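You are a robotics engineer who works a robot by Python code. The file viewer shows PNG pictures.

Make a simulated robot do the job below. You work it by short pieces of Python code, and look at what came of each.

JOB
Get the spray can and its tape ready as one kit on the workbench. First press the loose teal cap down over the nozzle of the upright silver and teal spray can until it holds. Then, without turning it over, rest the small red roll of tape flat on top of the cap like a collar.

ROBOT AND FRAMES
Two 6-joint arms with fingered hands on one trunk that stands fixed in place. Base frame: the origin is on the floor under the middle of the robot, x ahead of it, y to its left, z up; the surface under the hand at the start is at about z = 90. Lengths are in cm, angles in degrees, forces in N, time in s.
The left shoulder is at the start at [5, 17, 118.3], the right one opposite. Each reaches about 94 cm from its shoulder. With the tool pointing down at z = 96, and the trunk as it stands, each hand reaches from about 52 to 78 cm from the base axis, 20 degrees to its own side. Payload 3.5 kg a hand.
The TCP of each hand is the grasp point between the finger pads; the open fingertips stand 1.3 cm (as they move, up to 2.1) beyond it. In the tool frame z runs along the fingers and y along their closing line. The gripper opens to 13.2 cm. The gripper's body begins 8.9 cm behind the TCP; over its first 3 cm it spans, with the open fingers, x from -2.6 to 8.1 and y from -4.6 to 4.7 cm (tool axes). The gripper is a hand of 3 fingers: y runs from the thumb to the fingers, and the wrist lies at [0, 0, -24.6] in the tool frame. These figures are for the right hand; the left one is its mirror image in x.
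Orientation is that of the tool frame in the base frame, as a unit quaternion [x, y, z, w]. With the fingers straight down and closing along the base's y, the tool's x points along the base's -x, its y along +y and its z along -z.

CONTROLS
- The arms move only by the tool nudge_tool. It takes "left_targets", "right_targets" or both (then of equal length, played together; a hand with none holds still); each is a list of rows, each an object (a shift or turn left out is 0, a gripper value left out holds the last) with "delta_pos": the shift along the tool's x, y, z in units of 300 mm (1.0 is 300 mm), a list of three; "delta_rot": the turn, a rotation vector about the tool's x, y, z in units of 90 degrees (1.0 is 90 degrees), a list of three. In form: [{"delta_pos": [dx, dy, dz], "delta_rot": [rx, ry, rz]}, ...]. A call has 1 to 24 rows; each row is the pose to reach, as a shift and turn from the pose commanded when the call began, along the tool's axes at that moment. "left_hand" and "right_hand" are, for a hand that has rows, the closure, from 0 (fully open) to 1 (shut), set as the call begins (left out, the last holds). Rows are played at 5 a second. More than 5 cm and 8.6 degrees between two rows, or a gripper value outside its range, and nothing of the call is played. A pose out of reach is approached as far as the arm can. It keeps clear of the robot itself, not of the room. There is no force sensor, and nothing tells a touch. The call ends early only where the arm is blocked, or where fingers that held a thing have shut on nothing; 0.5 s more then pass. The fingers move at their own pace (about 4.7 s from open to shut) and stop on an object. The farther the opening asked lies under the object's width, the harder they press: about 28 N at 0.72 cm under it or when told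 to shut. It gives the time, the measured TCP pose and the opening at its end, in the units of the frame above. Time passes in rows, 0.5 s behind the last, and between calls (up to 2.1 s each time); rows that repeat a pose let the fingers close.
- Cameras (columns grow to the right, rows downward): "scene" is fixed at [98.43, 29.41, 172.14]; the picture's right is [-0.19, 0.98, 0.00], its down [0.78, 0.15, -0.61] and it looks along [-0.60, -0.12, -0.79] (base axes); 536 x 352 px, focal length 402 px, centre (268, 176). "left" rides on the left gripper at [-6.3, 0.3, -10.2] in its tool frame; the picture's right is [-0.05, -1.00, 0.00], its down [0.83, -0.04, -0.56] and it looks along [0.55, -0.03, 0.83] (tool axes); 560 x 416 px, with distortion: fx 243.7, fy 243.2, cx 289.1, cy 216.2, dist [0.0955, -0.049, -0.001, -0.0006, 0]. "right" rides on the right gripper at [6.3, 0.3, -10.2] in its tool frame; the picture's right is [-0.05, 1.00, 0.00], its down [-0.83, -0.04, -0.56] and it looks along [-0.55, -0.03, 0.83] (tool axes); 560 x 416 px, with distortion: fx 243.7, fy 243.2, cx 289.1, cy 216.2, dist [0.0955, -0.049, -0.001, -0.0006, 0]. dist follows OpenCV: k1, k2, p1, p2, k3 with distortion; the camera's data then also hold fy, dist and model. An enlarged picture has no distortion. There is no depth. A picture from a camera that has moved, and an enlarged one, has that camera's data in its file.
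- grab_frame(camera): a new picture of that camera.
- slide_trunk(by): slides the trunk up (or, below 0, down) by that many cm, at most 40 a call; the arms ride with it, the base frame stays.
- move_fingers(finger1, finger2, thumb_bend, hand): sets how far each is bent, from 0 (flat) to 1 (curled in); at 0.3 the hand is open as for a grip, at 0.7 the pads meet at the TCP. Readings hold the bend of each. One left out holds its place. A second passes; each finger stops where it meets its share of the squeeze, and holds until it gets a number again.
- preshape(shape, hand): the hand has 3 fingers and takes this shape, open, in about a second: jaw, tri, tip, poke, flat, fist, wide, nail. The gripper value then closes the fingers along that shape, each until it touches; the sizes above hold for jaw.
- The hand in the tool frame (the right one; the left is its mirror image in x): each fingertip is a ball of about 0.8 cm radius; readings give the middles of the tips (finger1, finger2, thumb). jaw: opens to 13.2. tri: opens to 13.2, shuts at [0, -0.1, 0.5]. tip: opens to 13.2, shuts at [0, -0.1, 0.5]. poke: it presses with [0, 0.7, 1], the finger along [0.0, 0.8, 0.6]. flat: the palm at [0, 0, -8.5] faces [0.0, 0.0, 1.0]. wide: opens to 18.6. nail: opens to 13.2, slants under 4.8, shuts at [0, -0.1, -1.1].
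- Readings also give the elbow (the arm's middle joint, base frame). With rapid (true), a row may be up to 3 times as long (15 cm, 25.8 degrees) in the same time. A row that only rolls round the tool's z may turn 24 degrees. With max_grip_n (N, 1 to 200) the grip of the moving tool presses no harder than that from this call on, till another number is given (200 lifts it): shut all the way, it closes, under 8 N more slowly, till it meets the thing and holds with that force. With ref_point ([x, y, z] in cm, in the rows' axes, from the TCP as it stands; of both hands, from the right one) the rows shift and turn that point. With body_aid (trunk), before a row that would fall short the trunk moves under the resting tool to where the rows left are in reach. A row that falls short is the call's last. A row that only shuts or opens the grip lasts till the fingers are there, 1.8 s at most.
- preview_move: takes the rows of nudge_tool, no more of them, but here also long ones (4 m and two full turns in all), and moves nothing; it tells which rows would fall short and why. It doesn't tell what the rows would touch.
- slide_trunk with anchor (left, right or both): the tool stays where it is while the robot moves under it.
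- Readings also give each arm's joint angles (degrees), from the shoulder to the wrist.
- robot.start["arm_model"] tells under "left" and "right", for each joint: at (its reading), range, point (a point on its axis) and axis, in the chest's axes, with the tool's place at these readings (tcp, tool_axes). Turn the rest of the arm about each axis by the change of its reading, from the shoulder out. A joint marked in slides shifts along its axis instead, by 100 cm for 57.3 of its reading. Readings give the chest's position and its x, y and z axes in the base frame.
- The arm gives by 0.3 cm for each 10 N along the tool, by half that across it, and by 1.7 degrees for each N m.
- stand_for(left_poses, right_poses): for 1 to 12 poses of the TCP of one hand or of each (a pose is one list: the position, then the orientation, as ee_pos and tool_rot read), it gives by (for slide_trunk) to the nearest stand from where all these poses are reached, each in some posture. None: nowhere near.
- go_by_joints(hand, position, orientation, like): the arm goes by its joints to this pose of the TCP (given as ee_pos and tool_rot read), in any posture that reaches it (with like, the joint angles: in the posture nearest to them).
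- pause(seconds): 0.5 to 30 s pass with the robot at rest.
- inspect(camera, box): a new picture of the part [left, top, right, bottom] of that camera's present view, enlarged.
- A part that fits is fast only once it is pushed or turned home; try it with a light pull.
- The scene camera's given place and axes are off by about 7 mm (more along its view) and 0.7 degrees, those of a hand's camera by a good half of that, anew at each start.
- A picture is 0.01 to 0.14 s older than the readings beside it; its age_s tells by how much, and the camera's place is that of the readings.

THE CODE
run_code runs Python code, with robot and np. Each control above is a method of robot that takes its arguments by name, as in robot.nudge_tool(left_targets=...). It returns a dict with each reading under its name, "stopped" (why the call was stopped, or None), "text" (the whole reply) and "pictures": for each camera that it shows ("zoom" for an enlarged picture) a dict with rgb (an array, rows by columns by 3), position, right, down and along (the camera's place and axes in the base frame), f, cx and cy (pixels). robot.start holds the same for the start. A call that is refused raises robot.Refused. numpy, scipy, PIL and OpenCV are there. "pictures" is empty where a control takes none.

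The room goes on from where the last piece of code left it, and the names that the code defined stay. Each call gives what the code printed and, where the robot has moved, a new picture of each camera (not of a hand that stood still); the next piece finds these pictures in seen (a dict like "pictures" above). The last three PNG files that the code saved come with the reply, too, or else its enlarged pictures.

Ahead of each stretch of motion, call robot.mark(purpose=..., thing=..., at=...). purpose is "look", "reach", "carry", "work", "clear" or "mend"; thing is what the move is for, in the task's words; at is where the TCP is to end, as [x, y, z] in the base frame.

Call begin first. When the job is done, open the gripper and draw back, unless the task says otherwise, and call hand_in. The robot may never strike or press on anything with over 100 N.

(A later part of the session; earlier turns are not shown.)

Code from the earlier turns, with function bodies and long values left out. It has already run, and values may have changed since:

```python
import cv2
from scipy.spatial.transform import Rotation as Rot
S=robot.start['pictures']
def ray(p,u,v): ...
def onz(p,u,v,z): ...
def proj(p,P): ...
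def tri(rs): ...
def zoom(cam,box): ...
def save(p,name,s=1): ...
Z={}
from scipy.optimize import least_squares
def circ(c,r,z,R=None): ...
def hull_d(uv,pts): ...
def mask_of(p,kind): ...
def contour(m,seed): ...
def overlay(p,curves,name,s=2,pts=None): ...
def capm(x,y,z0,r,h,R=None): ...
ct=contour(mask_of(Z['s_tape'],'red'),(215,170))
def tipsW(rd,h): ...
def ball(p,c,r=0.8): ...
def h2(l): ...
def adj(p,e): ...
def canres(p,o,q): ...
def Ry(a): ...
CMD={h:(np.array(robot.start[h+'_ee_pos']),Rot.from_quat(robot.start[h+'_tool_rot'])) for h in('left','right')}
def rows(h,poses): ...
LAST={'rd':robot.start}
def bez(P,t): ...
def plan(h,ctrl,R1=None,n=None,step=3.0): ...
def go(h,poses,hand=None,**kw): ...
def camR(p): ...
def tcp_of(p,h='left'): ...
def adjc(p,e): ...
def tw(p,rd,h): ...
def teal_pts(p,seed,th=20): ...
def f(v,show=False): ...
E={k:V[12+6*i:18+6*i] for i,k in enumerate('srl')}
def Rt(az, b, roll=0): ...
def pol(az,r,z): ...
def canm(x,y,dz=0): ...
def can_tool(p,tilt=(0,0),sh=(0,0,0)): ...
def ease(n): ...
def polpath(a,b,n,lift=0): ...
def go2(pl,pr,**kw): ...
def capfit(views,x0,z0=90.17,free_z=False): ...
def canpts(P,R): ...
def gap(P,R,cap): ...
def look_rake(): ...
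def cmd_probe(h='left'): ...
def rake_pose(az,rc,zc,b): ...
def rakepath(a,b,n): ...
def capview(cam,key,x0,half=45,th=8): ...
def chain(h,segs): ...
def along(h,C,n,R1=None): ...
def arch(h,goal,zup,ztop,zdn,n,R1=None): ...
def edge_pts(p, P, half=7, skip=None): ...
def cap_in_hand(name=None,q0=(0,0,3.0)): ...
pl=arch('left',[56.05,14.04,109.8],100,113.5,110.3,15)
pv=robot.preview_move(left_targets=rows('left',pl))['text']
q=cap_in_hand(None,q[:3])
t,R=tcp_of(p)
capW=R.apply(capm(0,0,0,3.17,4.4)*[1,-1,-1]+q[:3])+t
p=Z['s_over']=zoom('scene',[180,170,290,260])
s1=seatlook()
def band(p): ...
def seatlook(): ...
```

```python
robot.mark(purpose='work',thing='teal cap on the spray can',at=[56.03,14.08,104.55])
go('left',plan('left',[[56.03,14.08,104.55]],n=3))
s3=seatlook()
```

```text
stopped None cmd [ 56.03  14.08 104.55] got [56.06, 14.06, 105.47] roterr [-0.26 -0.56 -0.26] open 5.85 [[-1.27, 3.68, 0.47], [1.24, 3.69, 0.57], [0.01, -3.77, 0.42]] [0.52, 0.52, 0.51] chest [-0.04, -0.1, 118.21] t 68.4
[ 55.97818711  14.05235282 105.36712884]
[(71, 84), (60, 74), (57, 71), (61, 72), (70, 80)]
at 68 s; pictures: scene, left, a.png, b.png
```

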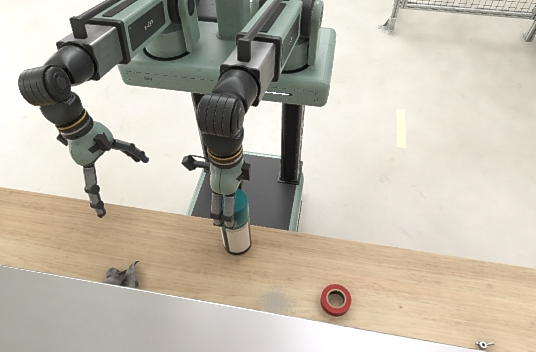

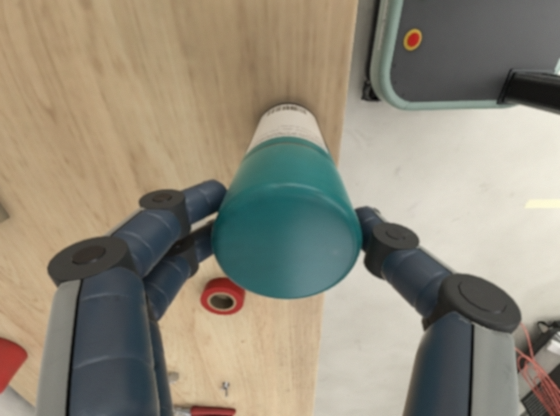

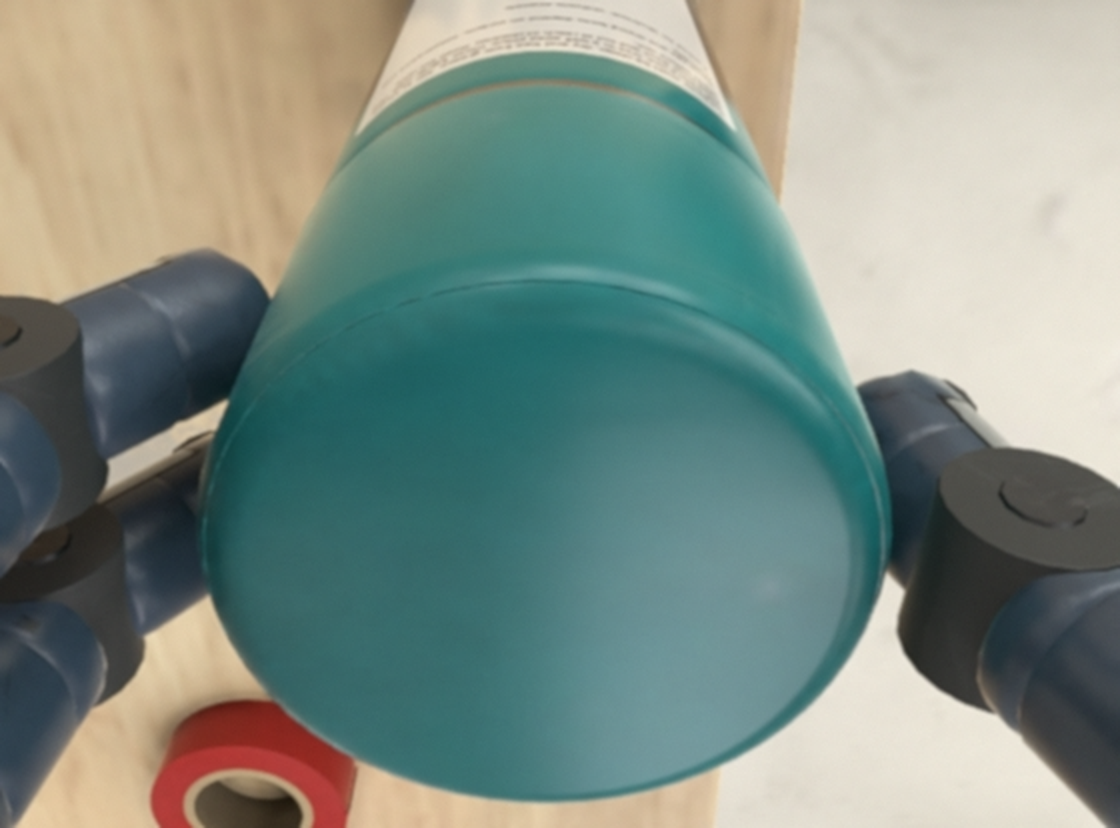

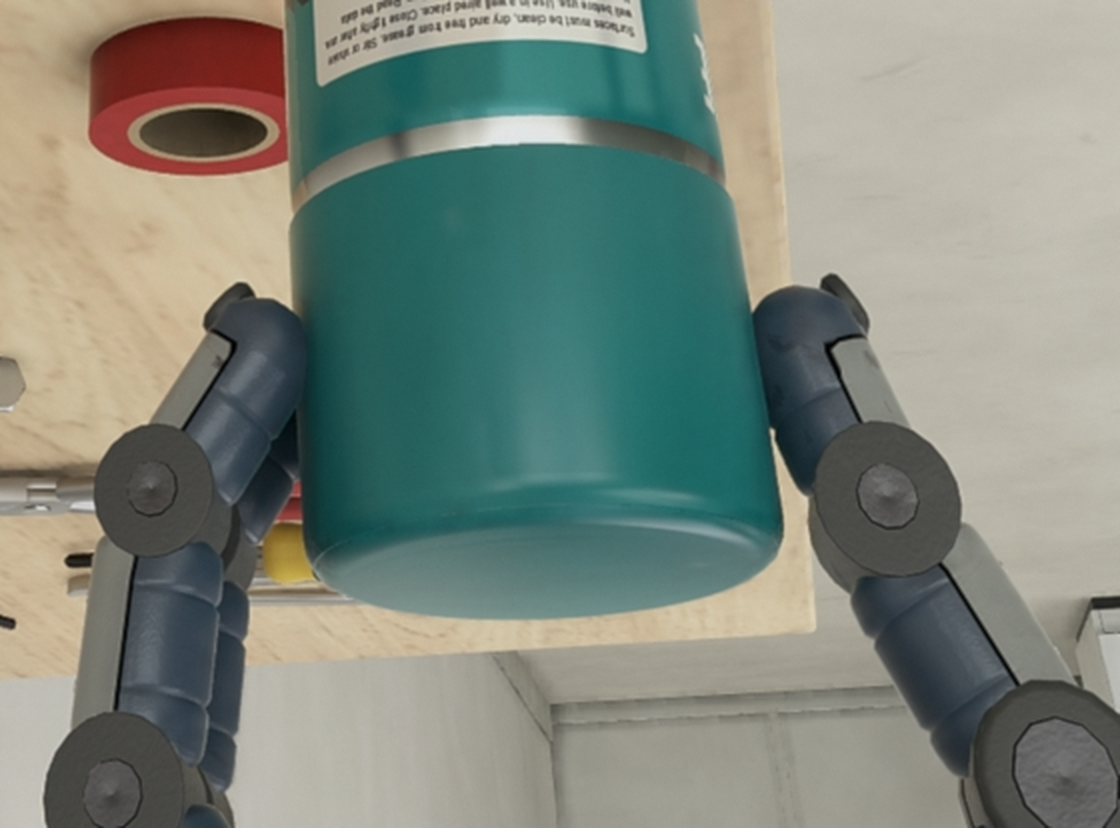

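```python
b0=zoom('right',[230,212,420,356])
robot.mark(purpose='work',thing='teal cap on the spray can',at=[56.03,14.08,105.9])
go('left',plan('left',[[56.03,14.08,105.9]],n=5))
s4=seatlook()
b1=zoom('right',[230,212,420,356]);save(np.hstack([b0['rgb'][:,150:400],b1['rgb'][:,150:400]]),'c.png',2)
```

```text
stopped None cmd [ 56.03  14.08 105.9 ] got [56.15, 13.99, 105.8] roterr [-0.17 -0.16 -0.1 ] open 5.89 [[-1.27, 3.68, 0.47], [1.24, 3.69, 0.57], [0.09, -3.84, 0.37]] [0.52, 0.53, 0.52] chest [0.06, -0.04, 118.15] t 69.7
[ 56.06583493  14.07351139 105.69351197]
[(79, 92), (68, 82), (65, 79), (68, 79), (77, 86)]
at 70 s; pictures: scene, left, a.png, b.png, c.png
```

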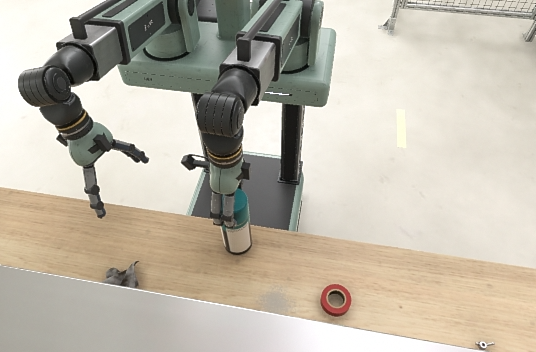

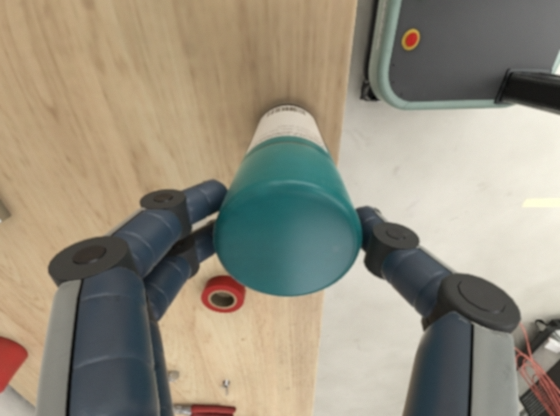

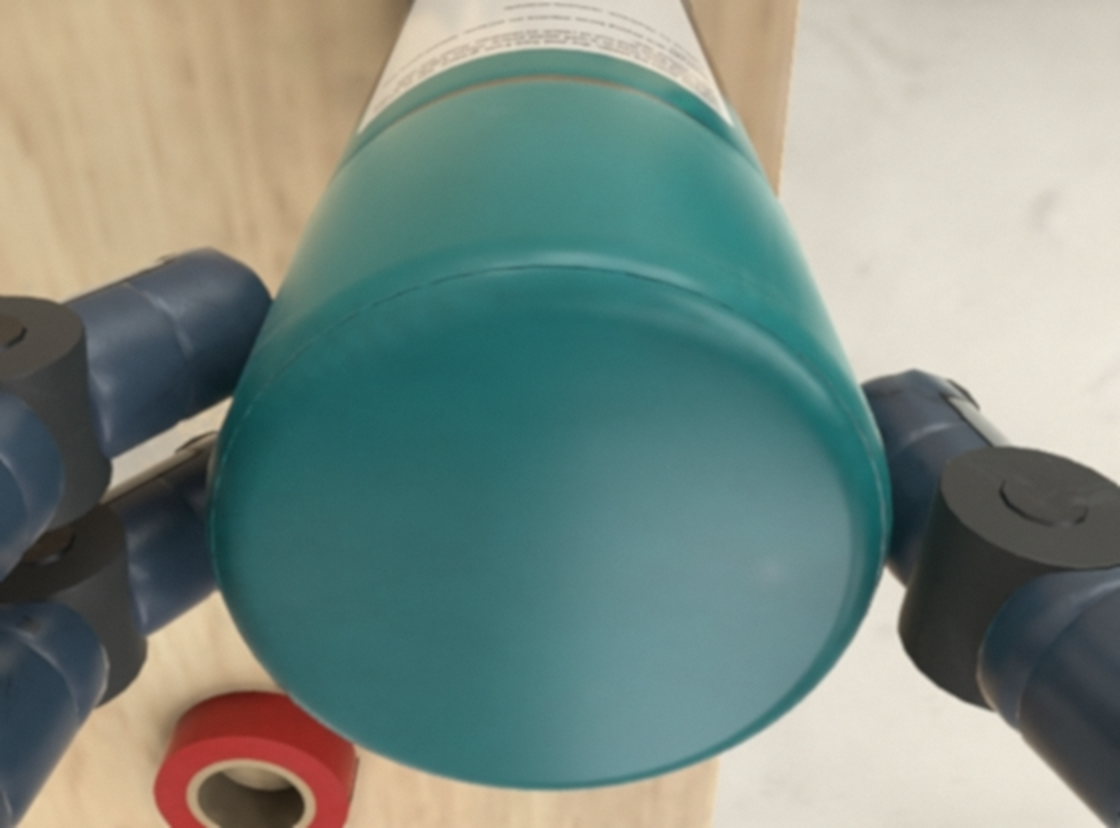

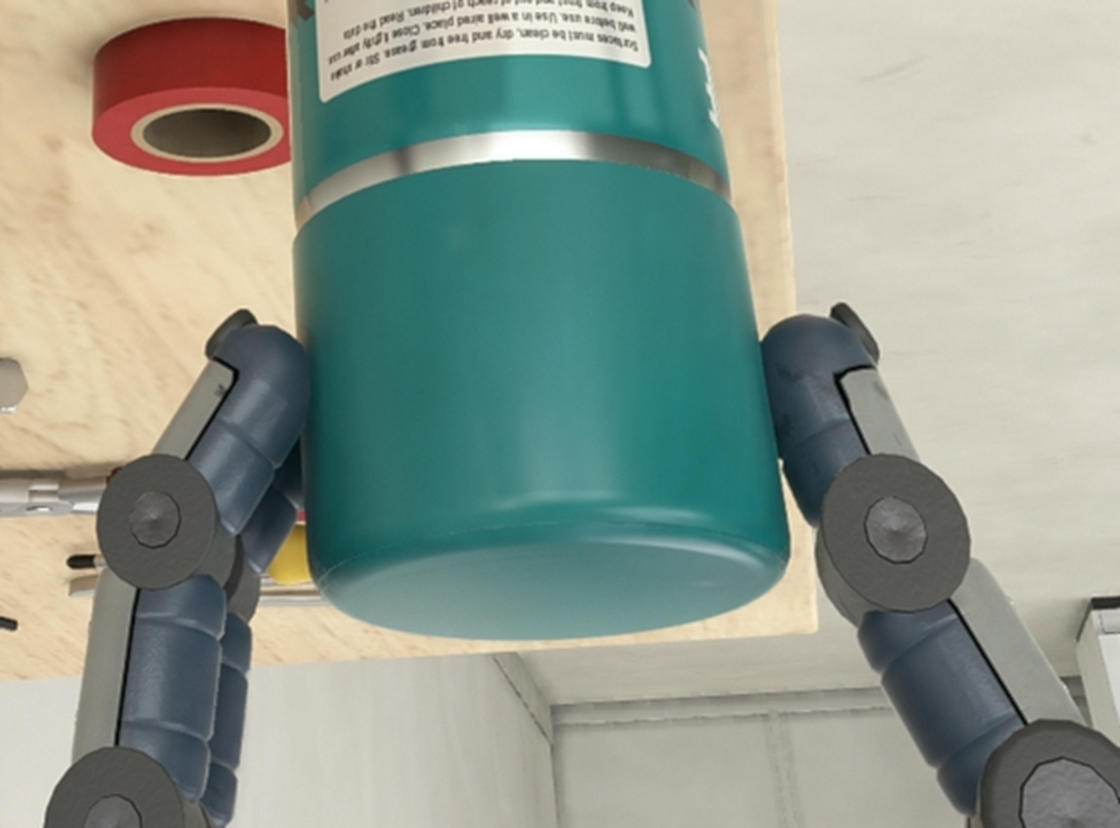

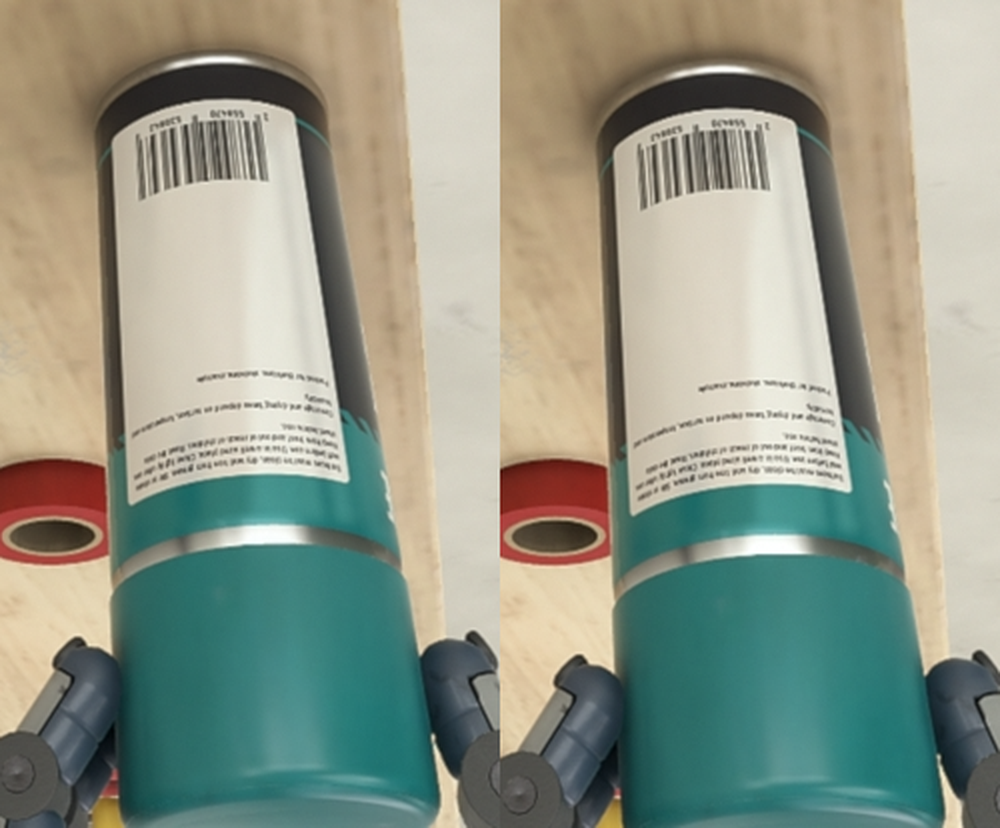

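```python
def tapem(x,y,z0,r=3.03,h=2.0): return np.vstack([circ([x,y,z0],r,0),circ([x,y,z0],r,h)])
p=zoom('scene',[290,265,380,335]);ct2=contour(mask_of(p,'red'),(215,170));pa=adjc(p,E['s'])
r2=least_squares(lambda q:hull_d(proj(pa,tapem(q[0],q[1],90.15,q[2],q[3])),ct2),[66,37,3,2],loss='soft_l1');TP=r2.x;print('tape',TP, ct.mean(0),ct2.mean(0))
robot.mark(purpose='work',thing='teal cap on the spray can',at=[56.03,14.08,105.35])
go('left',plan('left',[[56.03,14.08,105.35]],n=2))
robot.mark(purpose='clear',thing='teal cap on the spray can',at=[56.03,14.08,110])
go('left',[CMD['left']],hand=0.37)
pl=arch('left',[TP[0],TP[1]+.15,94.5],109.5,115,99,15)
print([p.round(1).tolist() for p,_ in pl])
pv=robot.preview_move(left_targets=rows('left',pl))['text'];assert 'every row is in reach' in pv
assert LAST['rd']['left_opening']>7.8
robot.mark(purpose='reach',thing='small red roll of tape',at=[TP[0],TP[1],91.7])
go('left',pl)
p=zoom('left',[200,110,380,250]);print(tcp_of(p)[0]);pa=adjc(p,E['l'])
u,v=proj(pa,[TP[0],TP[1]+2.5,92.1])[0];c=contour(mask_of(p,'red'),(int(u),int(v)))[::5]
r2=least_squares(lambda q:hull_d(proj(pa,tapem(q[0],q[1],90.15,q[2],q[3])),c),TP,loss='cauchy');print(r2.x,np.median(abs(r2.fun)))
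overlay(pa,[tapem(r2.x[0],r2.x[1],90.15,*r2.x[2:])],'a.png',pts=c)
Z['r_capped']=zoom('right',[265,290,395,387]);print(band(Z['r_capped']));overlay(adjc(Z['r_capped'],E['r']),[capm(56,13.95,103.05,3.17,4.4)],'b.png')
Z['s_capped']=zoom('scene',[180,180,290,260]);overlay(adjc(Z['s_capped'],E['s']),[capm(56,13.95,103.05,3.17,4.4)],'c.png')
```

```text
tape [66.06915497 37.06439939  3.03178261  2.01257385] [271.50332594 176.827051  ] [271.37111111 176.74666667]
stopped None cmd [ 56.03  14.08 105.35] got [56.02, 13.97, 105.38] roterr [-0.25 -0.24 -0.1 ] open 5.85 [[-1.27, 3.68, 0.47], [1.24, 3.69, 0.57], [0.09, -3.84, 0.37]] [0.52, 0.53, 0.52] chest [0.04, -0.04, 118.17] t 70.4
stopped None cmd [ 56.03  14.08 105.35] got [56.14, 14.07, 105.43] roterr [-0.17 -0.16 -0.1 ] open 8.12 [[-1.22, 4.95, 0.59], [1.2, 4.98, 0.6], [-0.03, -5.1, 0.45]] [0.45, 0.45, 0.46] chest [0.05, -0.04, 118.16] t 71.5
[[56.0, 14.1, 106.5], [56.0, 14.1, 108.3], [56.2, 14.5, 110.7], [57.2, 16.8, 112.2], [58.5, 19.8, 112.8], [60.0, 23.2, 112.7], [61.5, 26.7, 112.0], [63.0, 30.1, 110.7], [64.3, 33.1, 108.6], [65.3, 35.4, 105.9], [65.9, 36.7, 102.8], [66.1, 37.2, 99.9], [66.1, 37.2, 97.5], [66.1, 37.2, 95.7], [66.1, 37.2, 94.5]]
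stopped None cmd [66.07 37.21 94.5 ] got [66.1, 37.21, 94.43] roterr [-0.16  0.   -0.1 ] open 8.13 [[-1.22, 4.95, 0.59], [1.2, 4.98, 0.6], [-0.03, -5.1, 0.45]] [0.45, 0.45, 0.46] chest [0.06, -0.01, 118.16] t 75.0
[66.06171815 37.15992327 94.32924754]
[65.90020999 37.16204432  3.02991517  1.88471092] 0.3388771788852787
[(73, 86), (62, 76), (59, 73), (62, 73), (71, 80)]
at 75 s; pictures: scene, left, a.png, b.png, c.png
```

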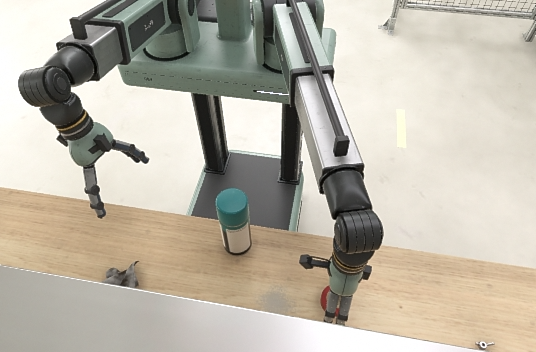

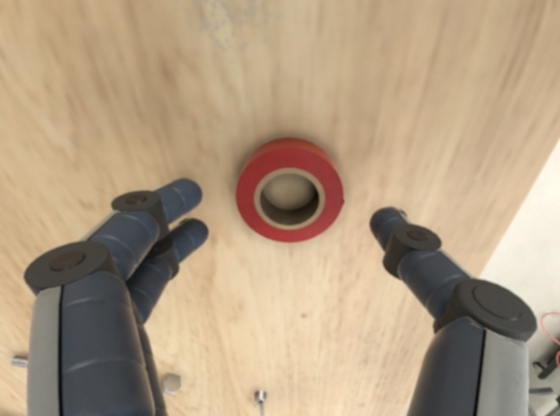

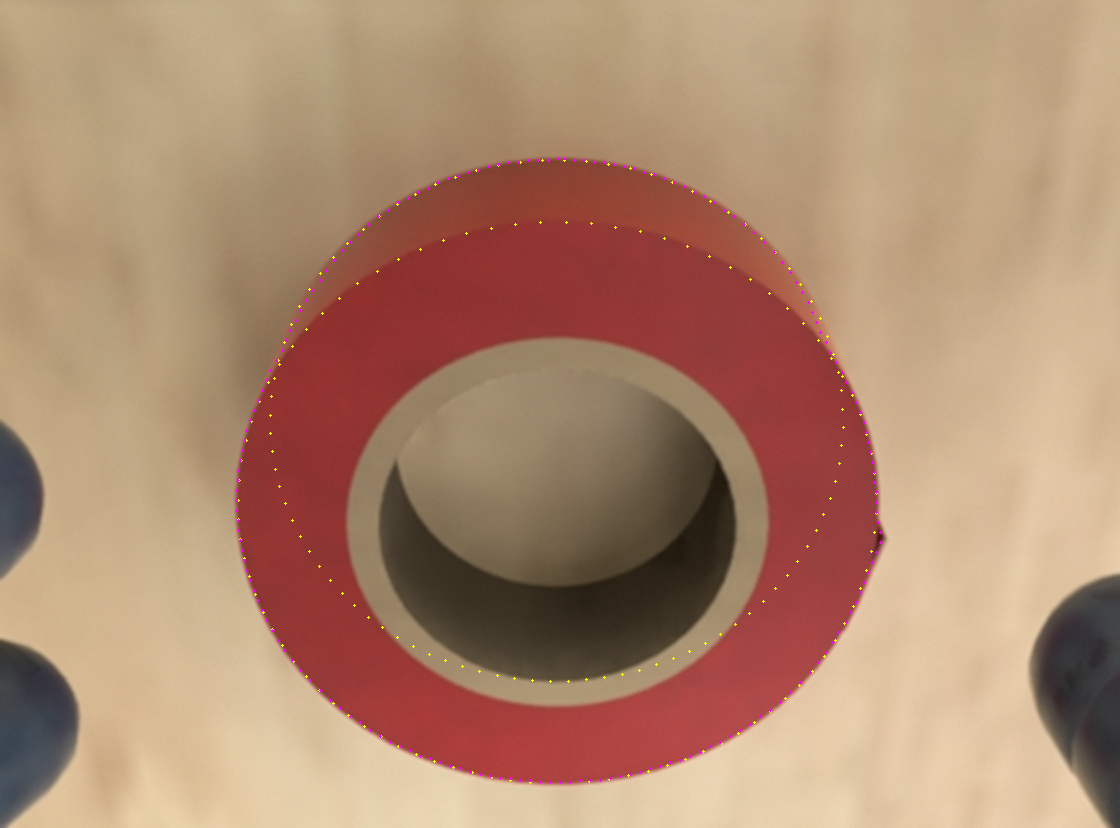

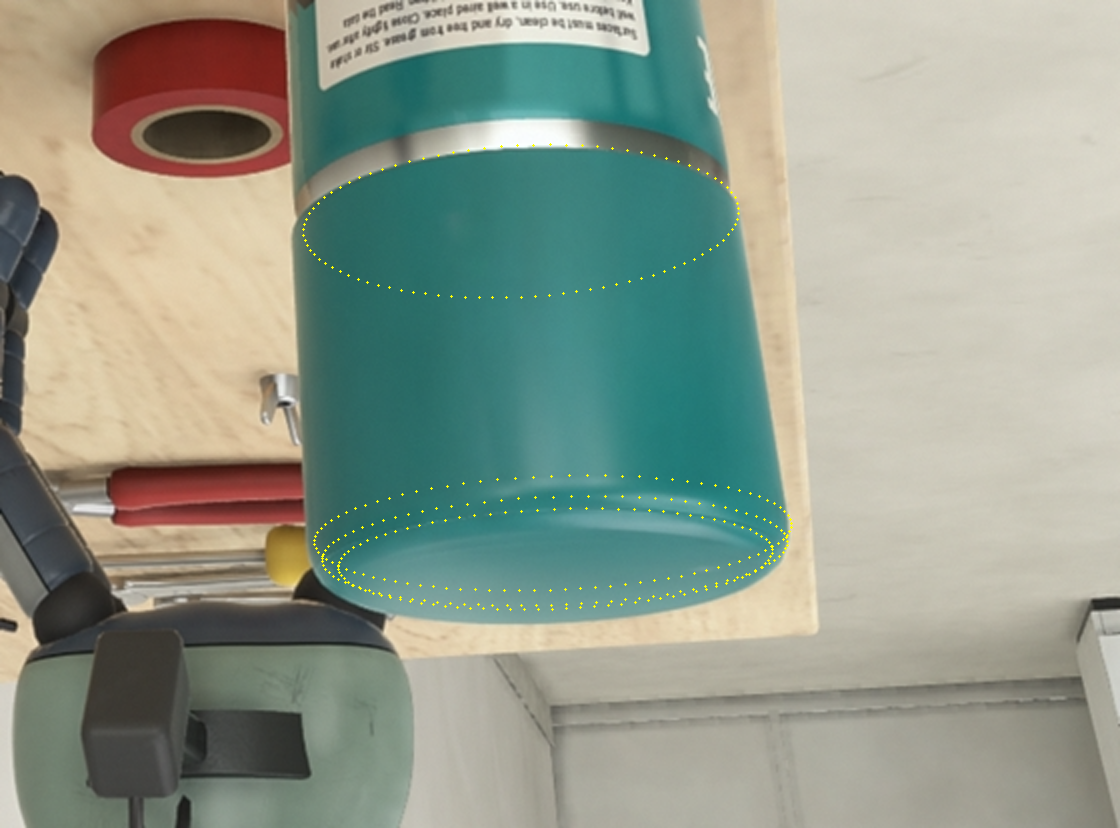

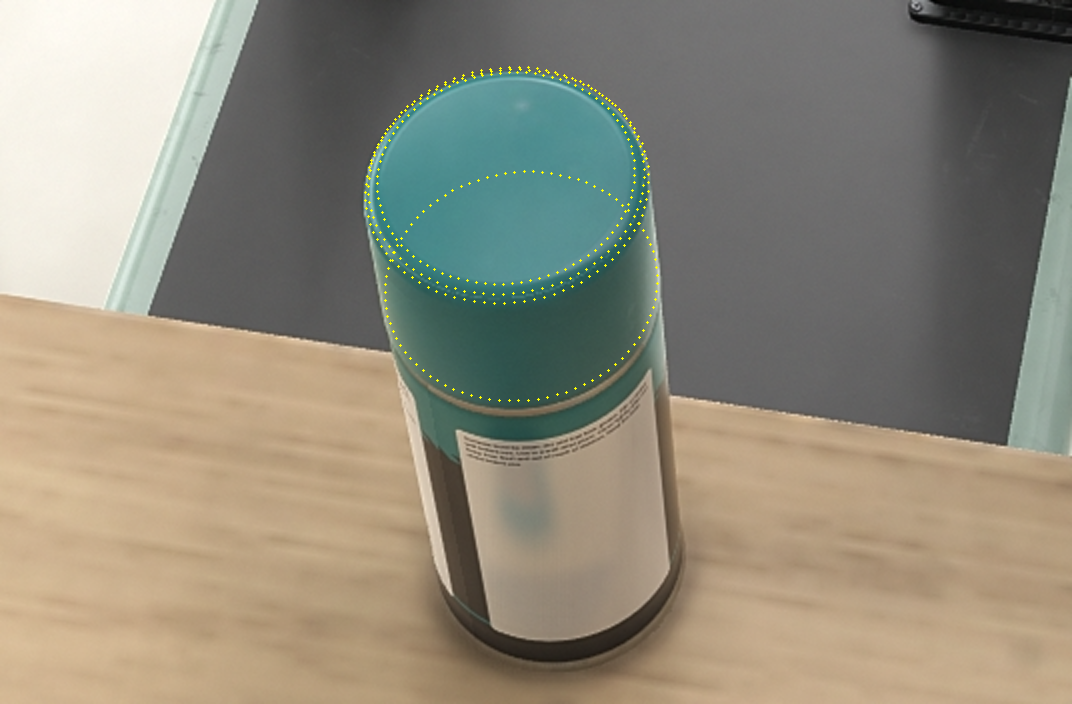

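```python
def tape_in_hand(name=None,q0=(0,0,1.5)):
    p=zoom('left',[185,135,395,290]);t,R=tcp_of(p);pa=adjc(p,E['l'])
    def M(q): return R.apply(tapem(0,0,-.97,3.03,1.94)*[1,-1,-1]@Rot.from_rotvec(np.radians([q[3],q[4],0])).as_matrix().T+[q[0],q[1],q[2]-.97])+t
    u,v=proj(pa,t+R.apply([2.5,0,-.45]))[0];c=contour(mask_of(p,'red'),(int(u),int(v)))[::5]
    r=least_squares(lambda q:np.r_[hull_d(proj(pa,M(q)),c),q[3:]*.3],np.r_[q0,0,0],loss='soft_l1')
    r=least_squares(lambda q:np.r_[hull_d(proj(pa,M(q)),c),q[3:]*.3],r.x,loss='cauchy')
    print('tcp',t.round(2),'tape (tool)',r.x.round(2),np.median(abs(r.fun)).round(2))
    if name: overlay(pa,[M(r.x)],name)
    return r.x
robot.mark(purpose='reach',thing='small red roll of tape',at=[65.96,37.22,91.8])
go('left',plan('left',[[65.96,37.22,91.8]],n=4),hand=0.45)
go('left',[CMD['left']],hand=0.59,max_grip_n=6)
qt=tape_in_hand('a.png')
```

```text
stopped None cmd [65.96 37.22 91.8 ] got [65.96, 37.21, 91.77] roterr [-0.17 -0.16 -0.1 ] open 7.14 [[-1.18, 4.43, 0.54], [1.22, 4.39, 0.55], [-0.01, -4.5, 0.41]] [0.48, 0.48, 0.48] chest [0.06, -0.01, 118.16] t 76.3
stopped None cmd [65.96 37.22 91.8 ] got [65.96, 37.21, 91.76] roterr [-0.17 -0.16 -0.1 ] open 5.55 [[-1.2, 3.61, 0.52], [1.3, 3.61, 0.48], [0.01, -3.72, 0.38]] [0.53, 0.53, 0.53] chest [0.06, -0.01, 118.16] t 77.6
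tcp [65.91 37.29 91.76] tape (tool) [-0.05  0.05  1.64  0.3  -0.55] 0.42
at 78 s; pictures: scene, left, a.png
```

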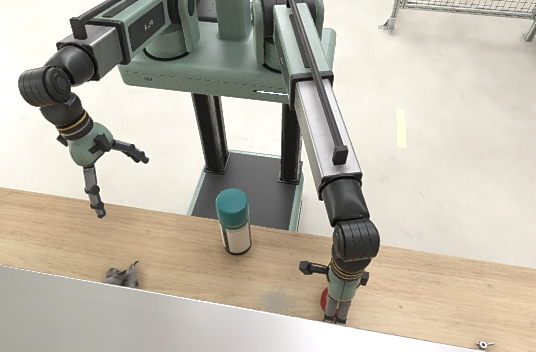

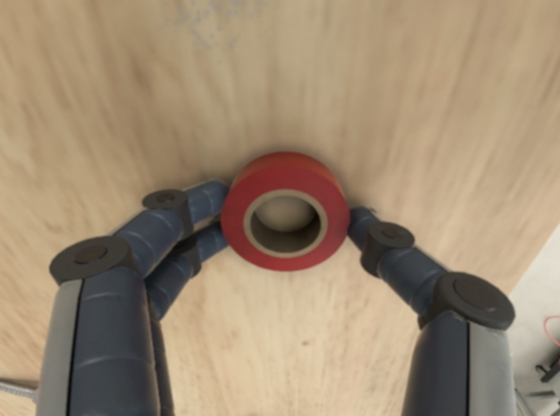

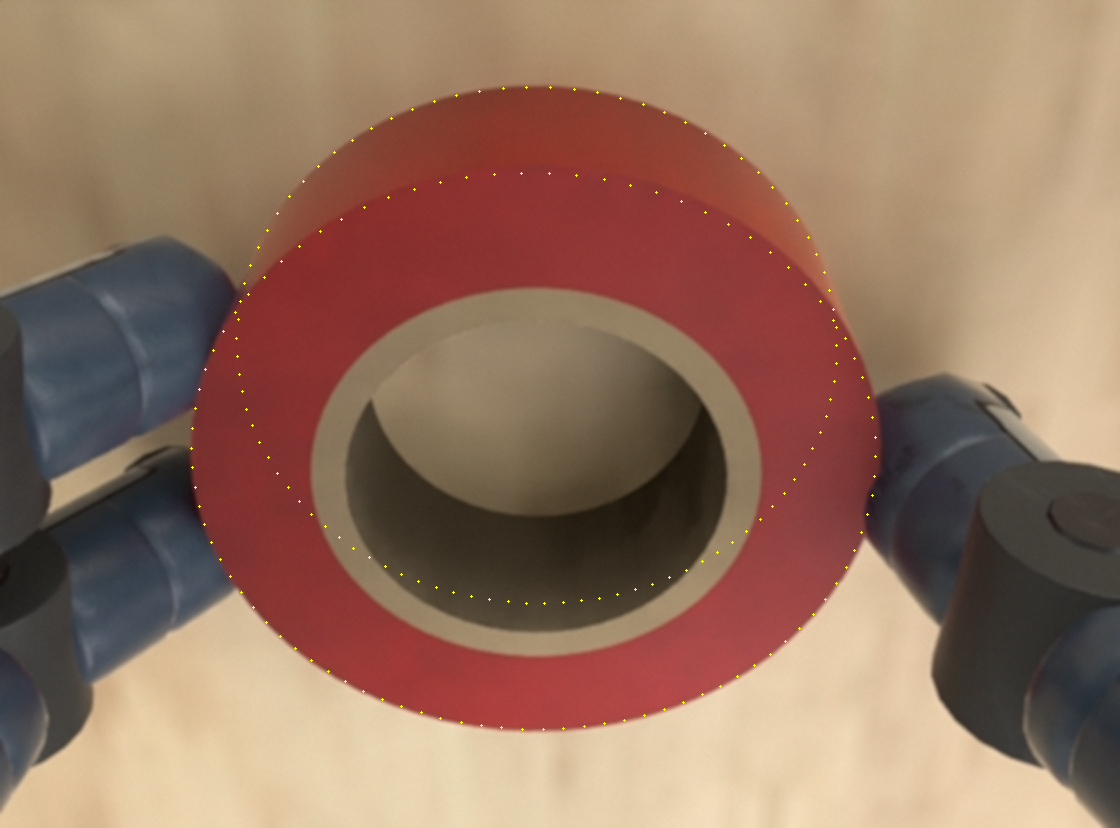

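```python
pl=arch('left',[56.03,14.1,110.3],97,115,110.8,18)
print([p.round(1).tolist() for p,_ in pl])
pv=robot.preview_move(left_targets=rows('left',pl))['text'];assert 'every row is in reach' in pv
assert all(p[2]>110.2 for p,_ in pl if np.hypot(p[0]-56,p[1]-14)<10)
robot.mark(purpose='carry',thing='small red roll of tape',at=[56.03,14.1,109.2])
go('left',pl)
qt=tape_in_hand(None,qt[:3])
p=zoom('left',[185,120,395,275]);t,R=tcp_of(p);overlay(adjc(p,E['l']),[capm(t[0],t[1],103.05,3.17,4.5)],'a.png')
p=zoom('right',[260,305,400,410]);overlay(adjc(p,E['r']),[capm(t[0],t[1],103.05,3.17,4.5),tapem(t[0],t[1],t[2]-1.64)],'b.png')
save(zoom('scene',[180,170,290,250]),'c.png',2)
```

```text
[[66.0, 37.2, 92.7], [66.0, 37.2, 94.0], [66.0, 37.2, 95.7], [66.0, 37.2, 97.8], [65.8, 36.9, 100.2], [65.5, 36.3, 102.8], [65.0, 35.0, 105.4], [64.2, 33.2, 107.8], [63.3, 30.9, 109.7], [62.2, 28.4, 111.2], [61.0, 25.7, 112.2], [59.9, 23.1, 112.8], [58.8, 20.6, 113.1], [57.9, 18.4, 113.0], [57.1, 16.5, 112.7], [56.4, 15.0, 112.1], [56.1, 14.2, 111.2], [56.0, 14.1, 110.3]]
stopped None cmd [ 56.03  14.1  110.3 ] got [56.0, 14.01, 110.24] roterr [-0.17 -0.16 -0.1 ] open 5.51 [[-1.2, 3.61, 0.52], [1.2, 3.58, 0.53], [0.01, -3.72, 0.38]] [0.53, 0.53, 0.53] chest [0.05, -0.04, 118.16] t 81.7
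tcp [ 56.06  14.   110.32] tape (tool) [-0.06  0.06  1.67  0.38  0.01] 0.41
at 82 s; pictures: scene, left, a.png, b.png, c.png
```

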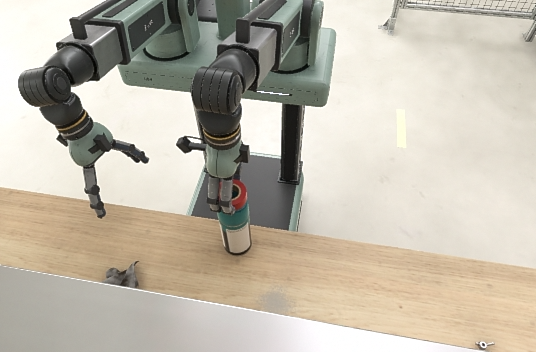

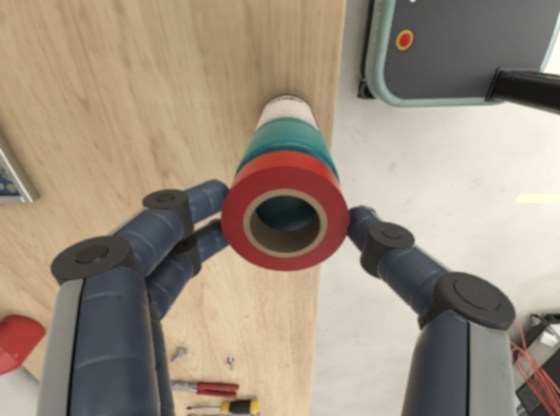

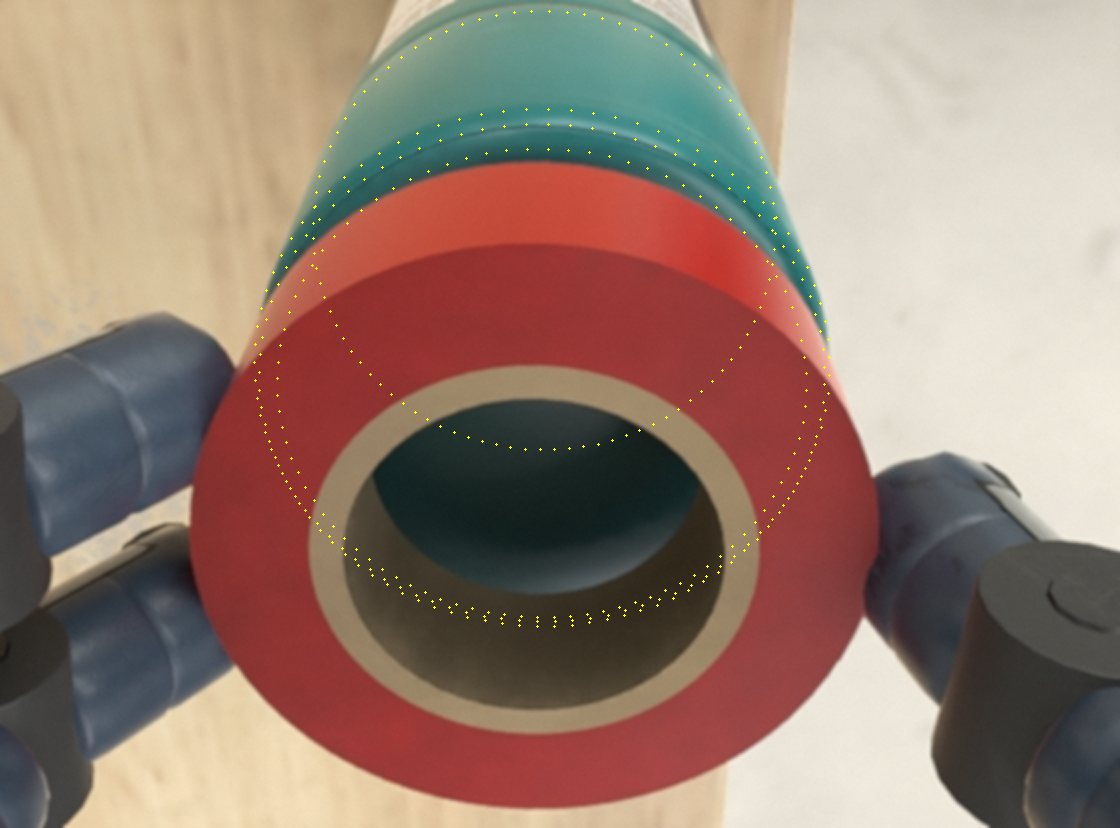

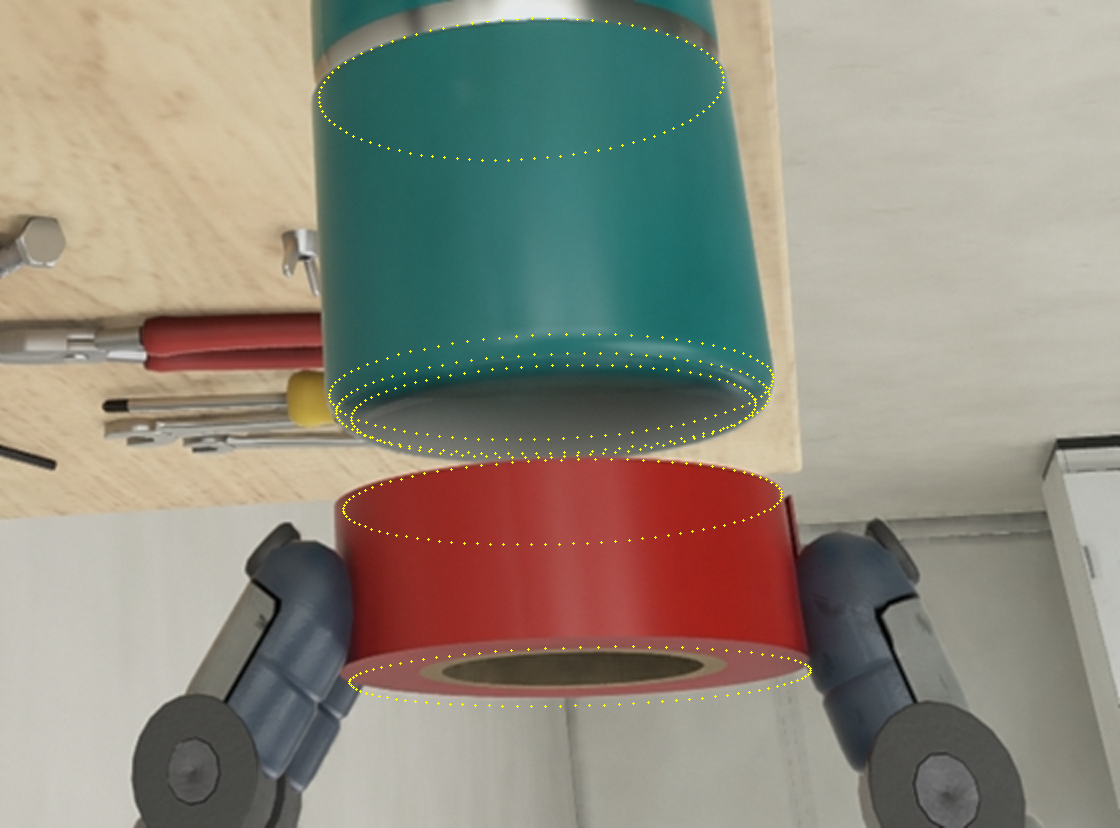

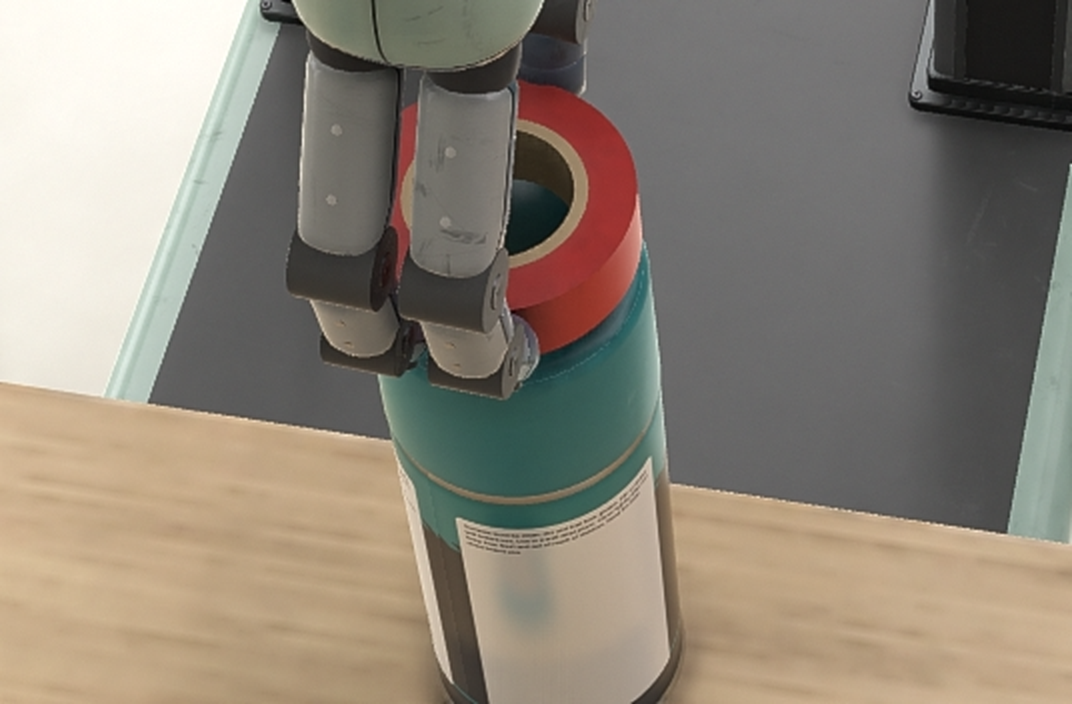

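```python
robot.mark(purpose='carry',thing='small red roll of tape',at=[56.0,14.08,109.13])
go('left',plan('left',[[56.0,14.08,109.13]],n=4))
qt=tape_in_hand(None,qt[:3])
save(zoom('right',[260,305,400,410]),'b.png',2)
```

```text
stopped None cmd [ 56.    14.08 109.13] got [55.86, 13.97, 109.28] roterr [-0.17 -0.16 -0.1 ] open 5.51 [[-1.2, 3.61, 0.52], [1.2, 3.58, 0.53], [0.06, -3.58, 0.43]] [0.53, 0.53, 0.53] chest [0.04, -0.04, 118.16] t 82.7
tcp [ 55.89  13.86 109.27] tape (tool) [-0.05  0.07  1.64  0.19 -0.03] 0.43
at 83 s; pictures: scene, left, b.png
```

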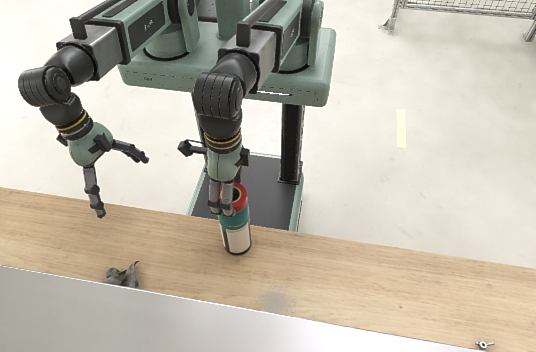

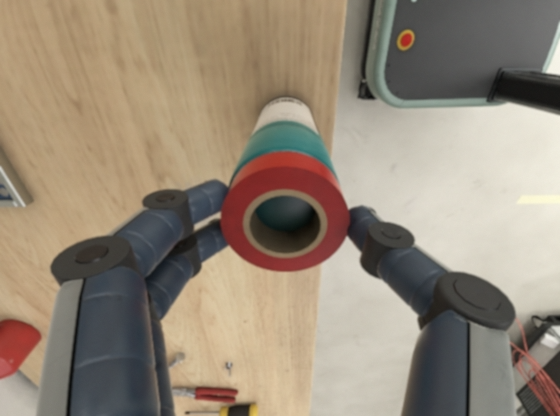

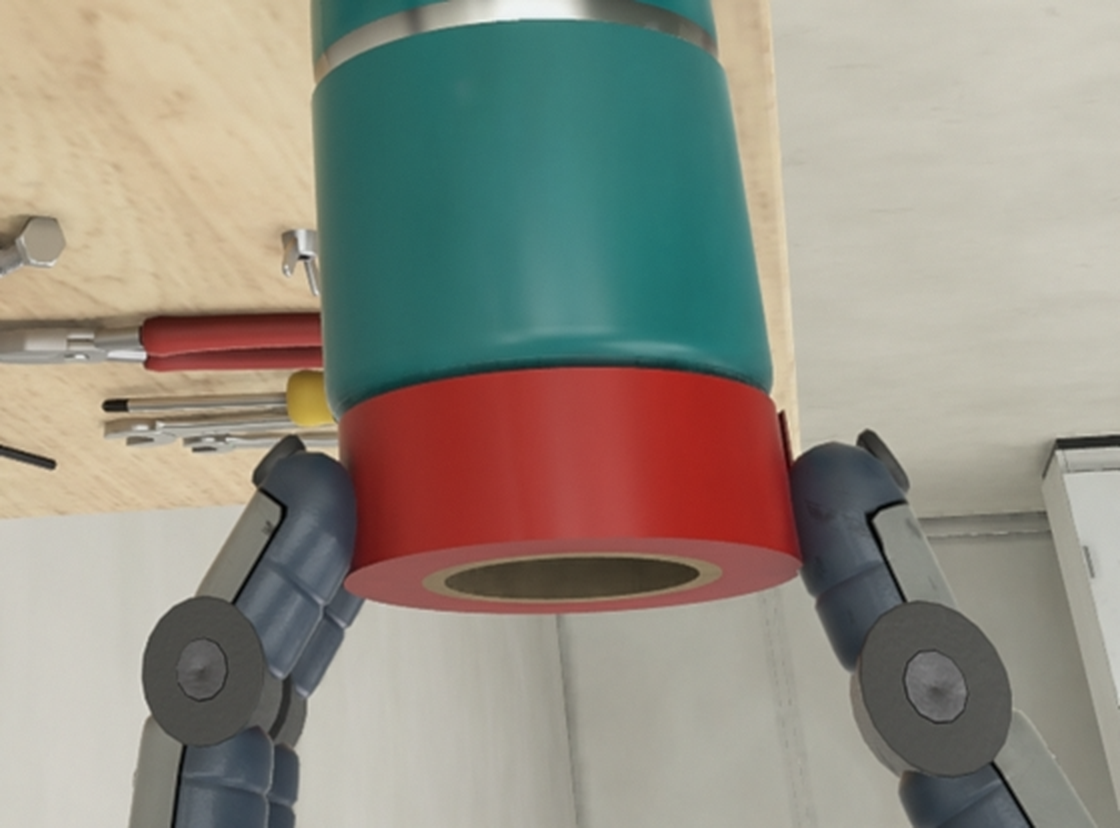

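```python
robot.mark(purpose='clear',thing='small red roll of tape',at=[54,34,116.5])
go('left',[CMD['left']],hand=0.4)
assert LAST['rd']['left_opening']>7.3
pl=along('left',chain('left',[([[56,14.08,112]],0),([[56,14.08,116],[56,18,116.3],[54,34,116.5]],0)]),11)
pv=robot.preview_move(left_targets=rows('left',pl))['text'];print(pv);assert 'every row is in reach' in pv
go('left',pl,hand=0.0)
save(zoom('right',[200,215,450,405]),'a.png',2);save(zoom('scene',[175,170,300,260]),'b.png',2)
pf=robot.grab_frame(camera='right')['pictures']['right'];print('tray corner',onz(adjc(pf,E['r']),33,255,90.2), 'start',onz(adjc(S['right'],E['r']),365,284,90.2))
```

```text
stopped None cmd [ 56.    14.08 109.13] got [56.06, 14.01, 109.19] roterr [-0.17 -0.16 -0.1 ] open 7.84 [[-1.2, 4.77, 0.54], [1.21, 4.69, 0.63], [-0.01, -4.91, 0.45]] [0.46, 0.46, 0.47] chest [0.05, -0.04, 118.16] t 83.8
every row is in reach
left fingertips at the last pose, as now bent (base frame): [[58.6, 32.5, 115.9], [58.8, 34.9, 115.8], [49.1, 34.3, 116.0]]
stopped None cmd [ 54.   34.  116.5] got [53.97, 33.95, 116.57] roterr [-0.17 -0.16 -0.1 ] open 13.18 [[-1.27, 7.49, 0.5], [1.17, 7.42, 0.5], [-0.02, -7.49, 0.39]] [0.3, 0.3, 0.3] chest [0.04, -0.02, 118.16] t 86.6
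tray corner [104.16768152   8.59505899  90.2       ] start [89.15641103  8.7810073  90.2       ]
at 87 s; pictures: scene, left, a.png, b.png
```

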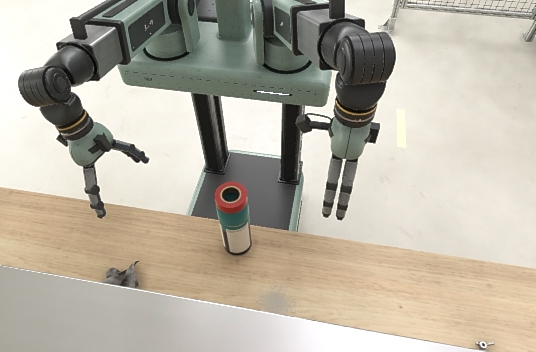

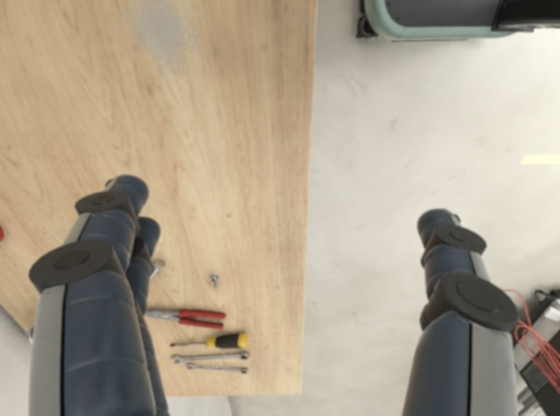

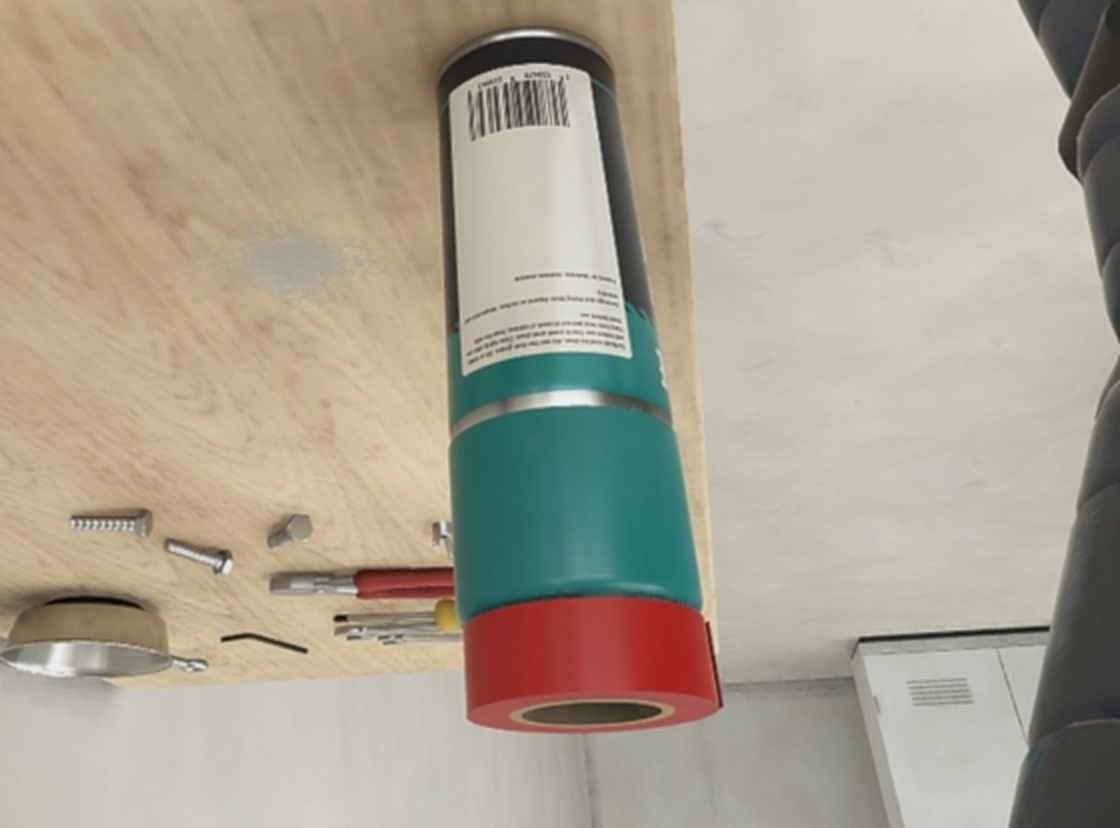

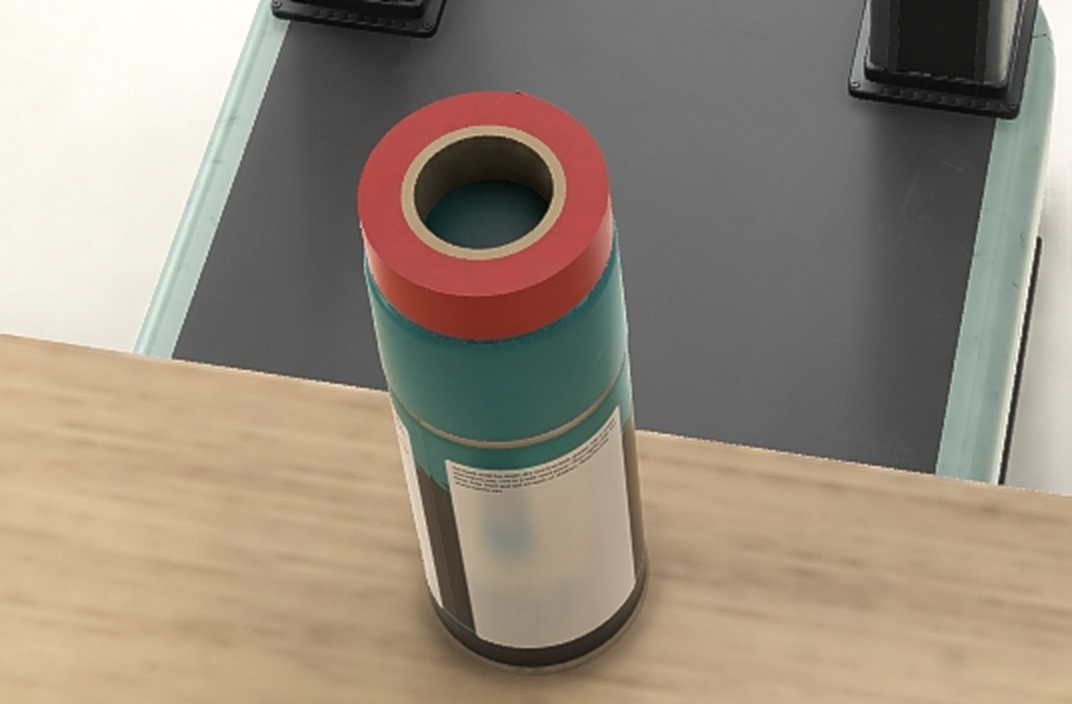

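Request:
hand_in()

```text
Handed in.
```

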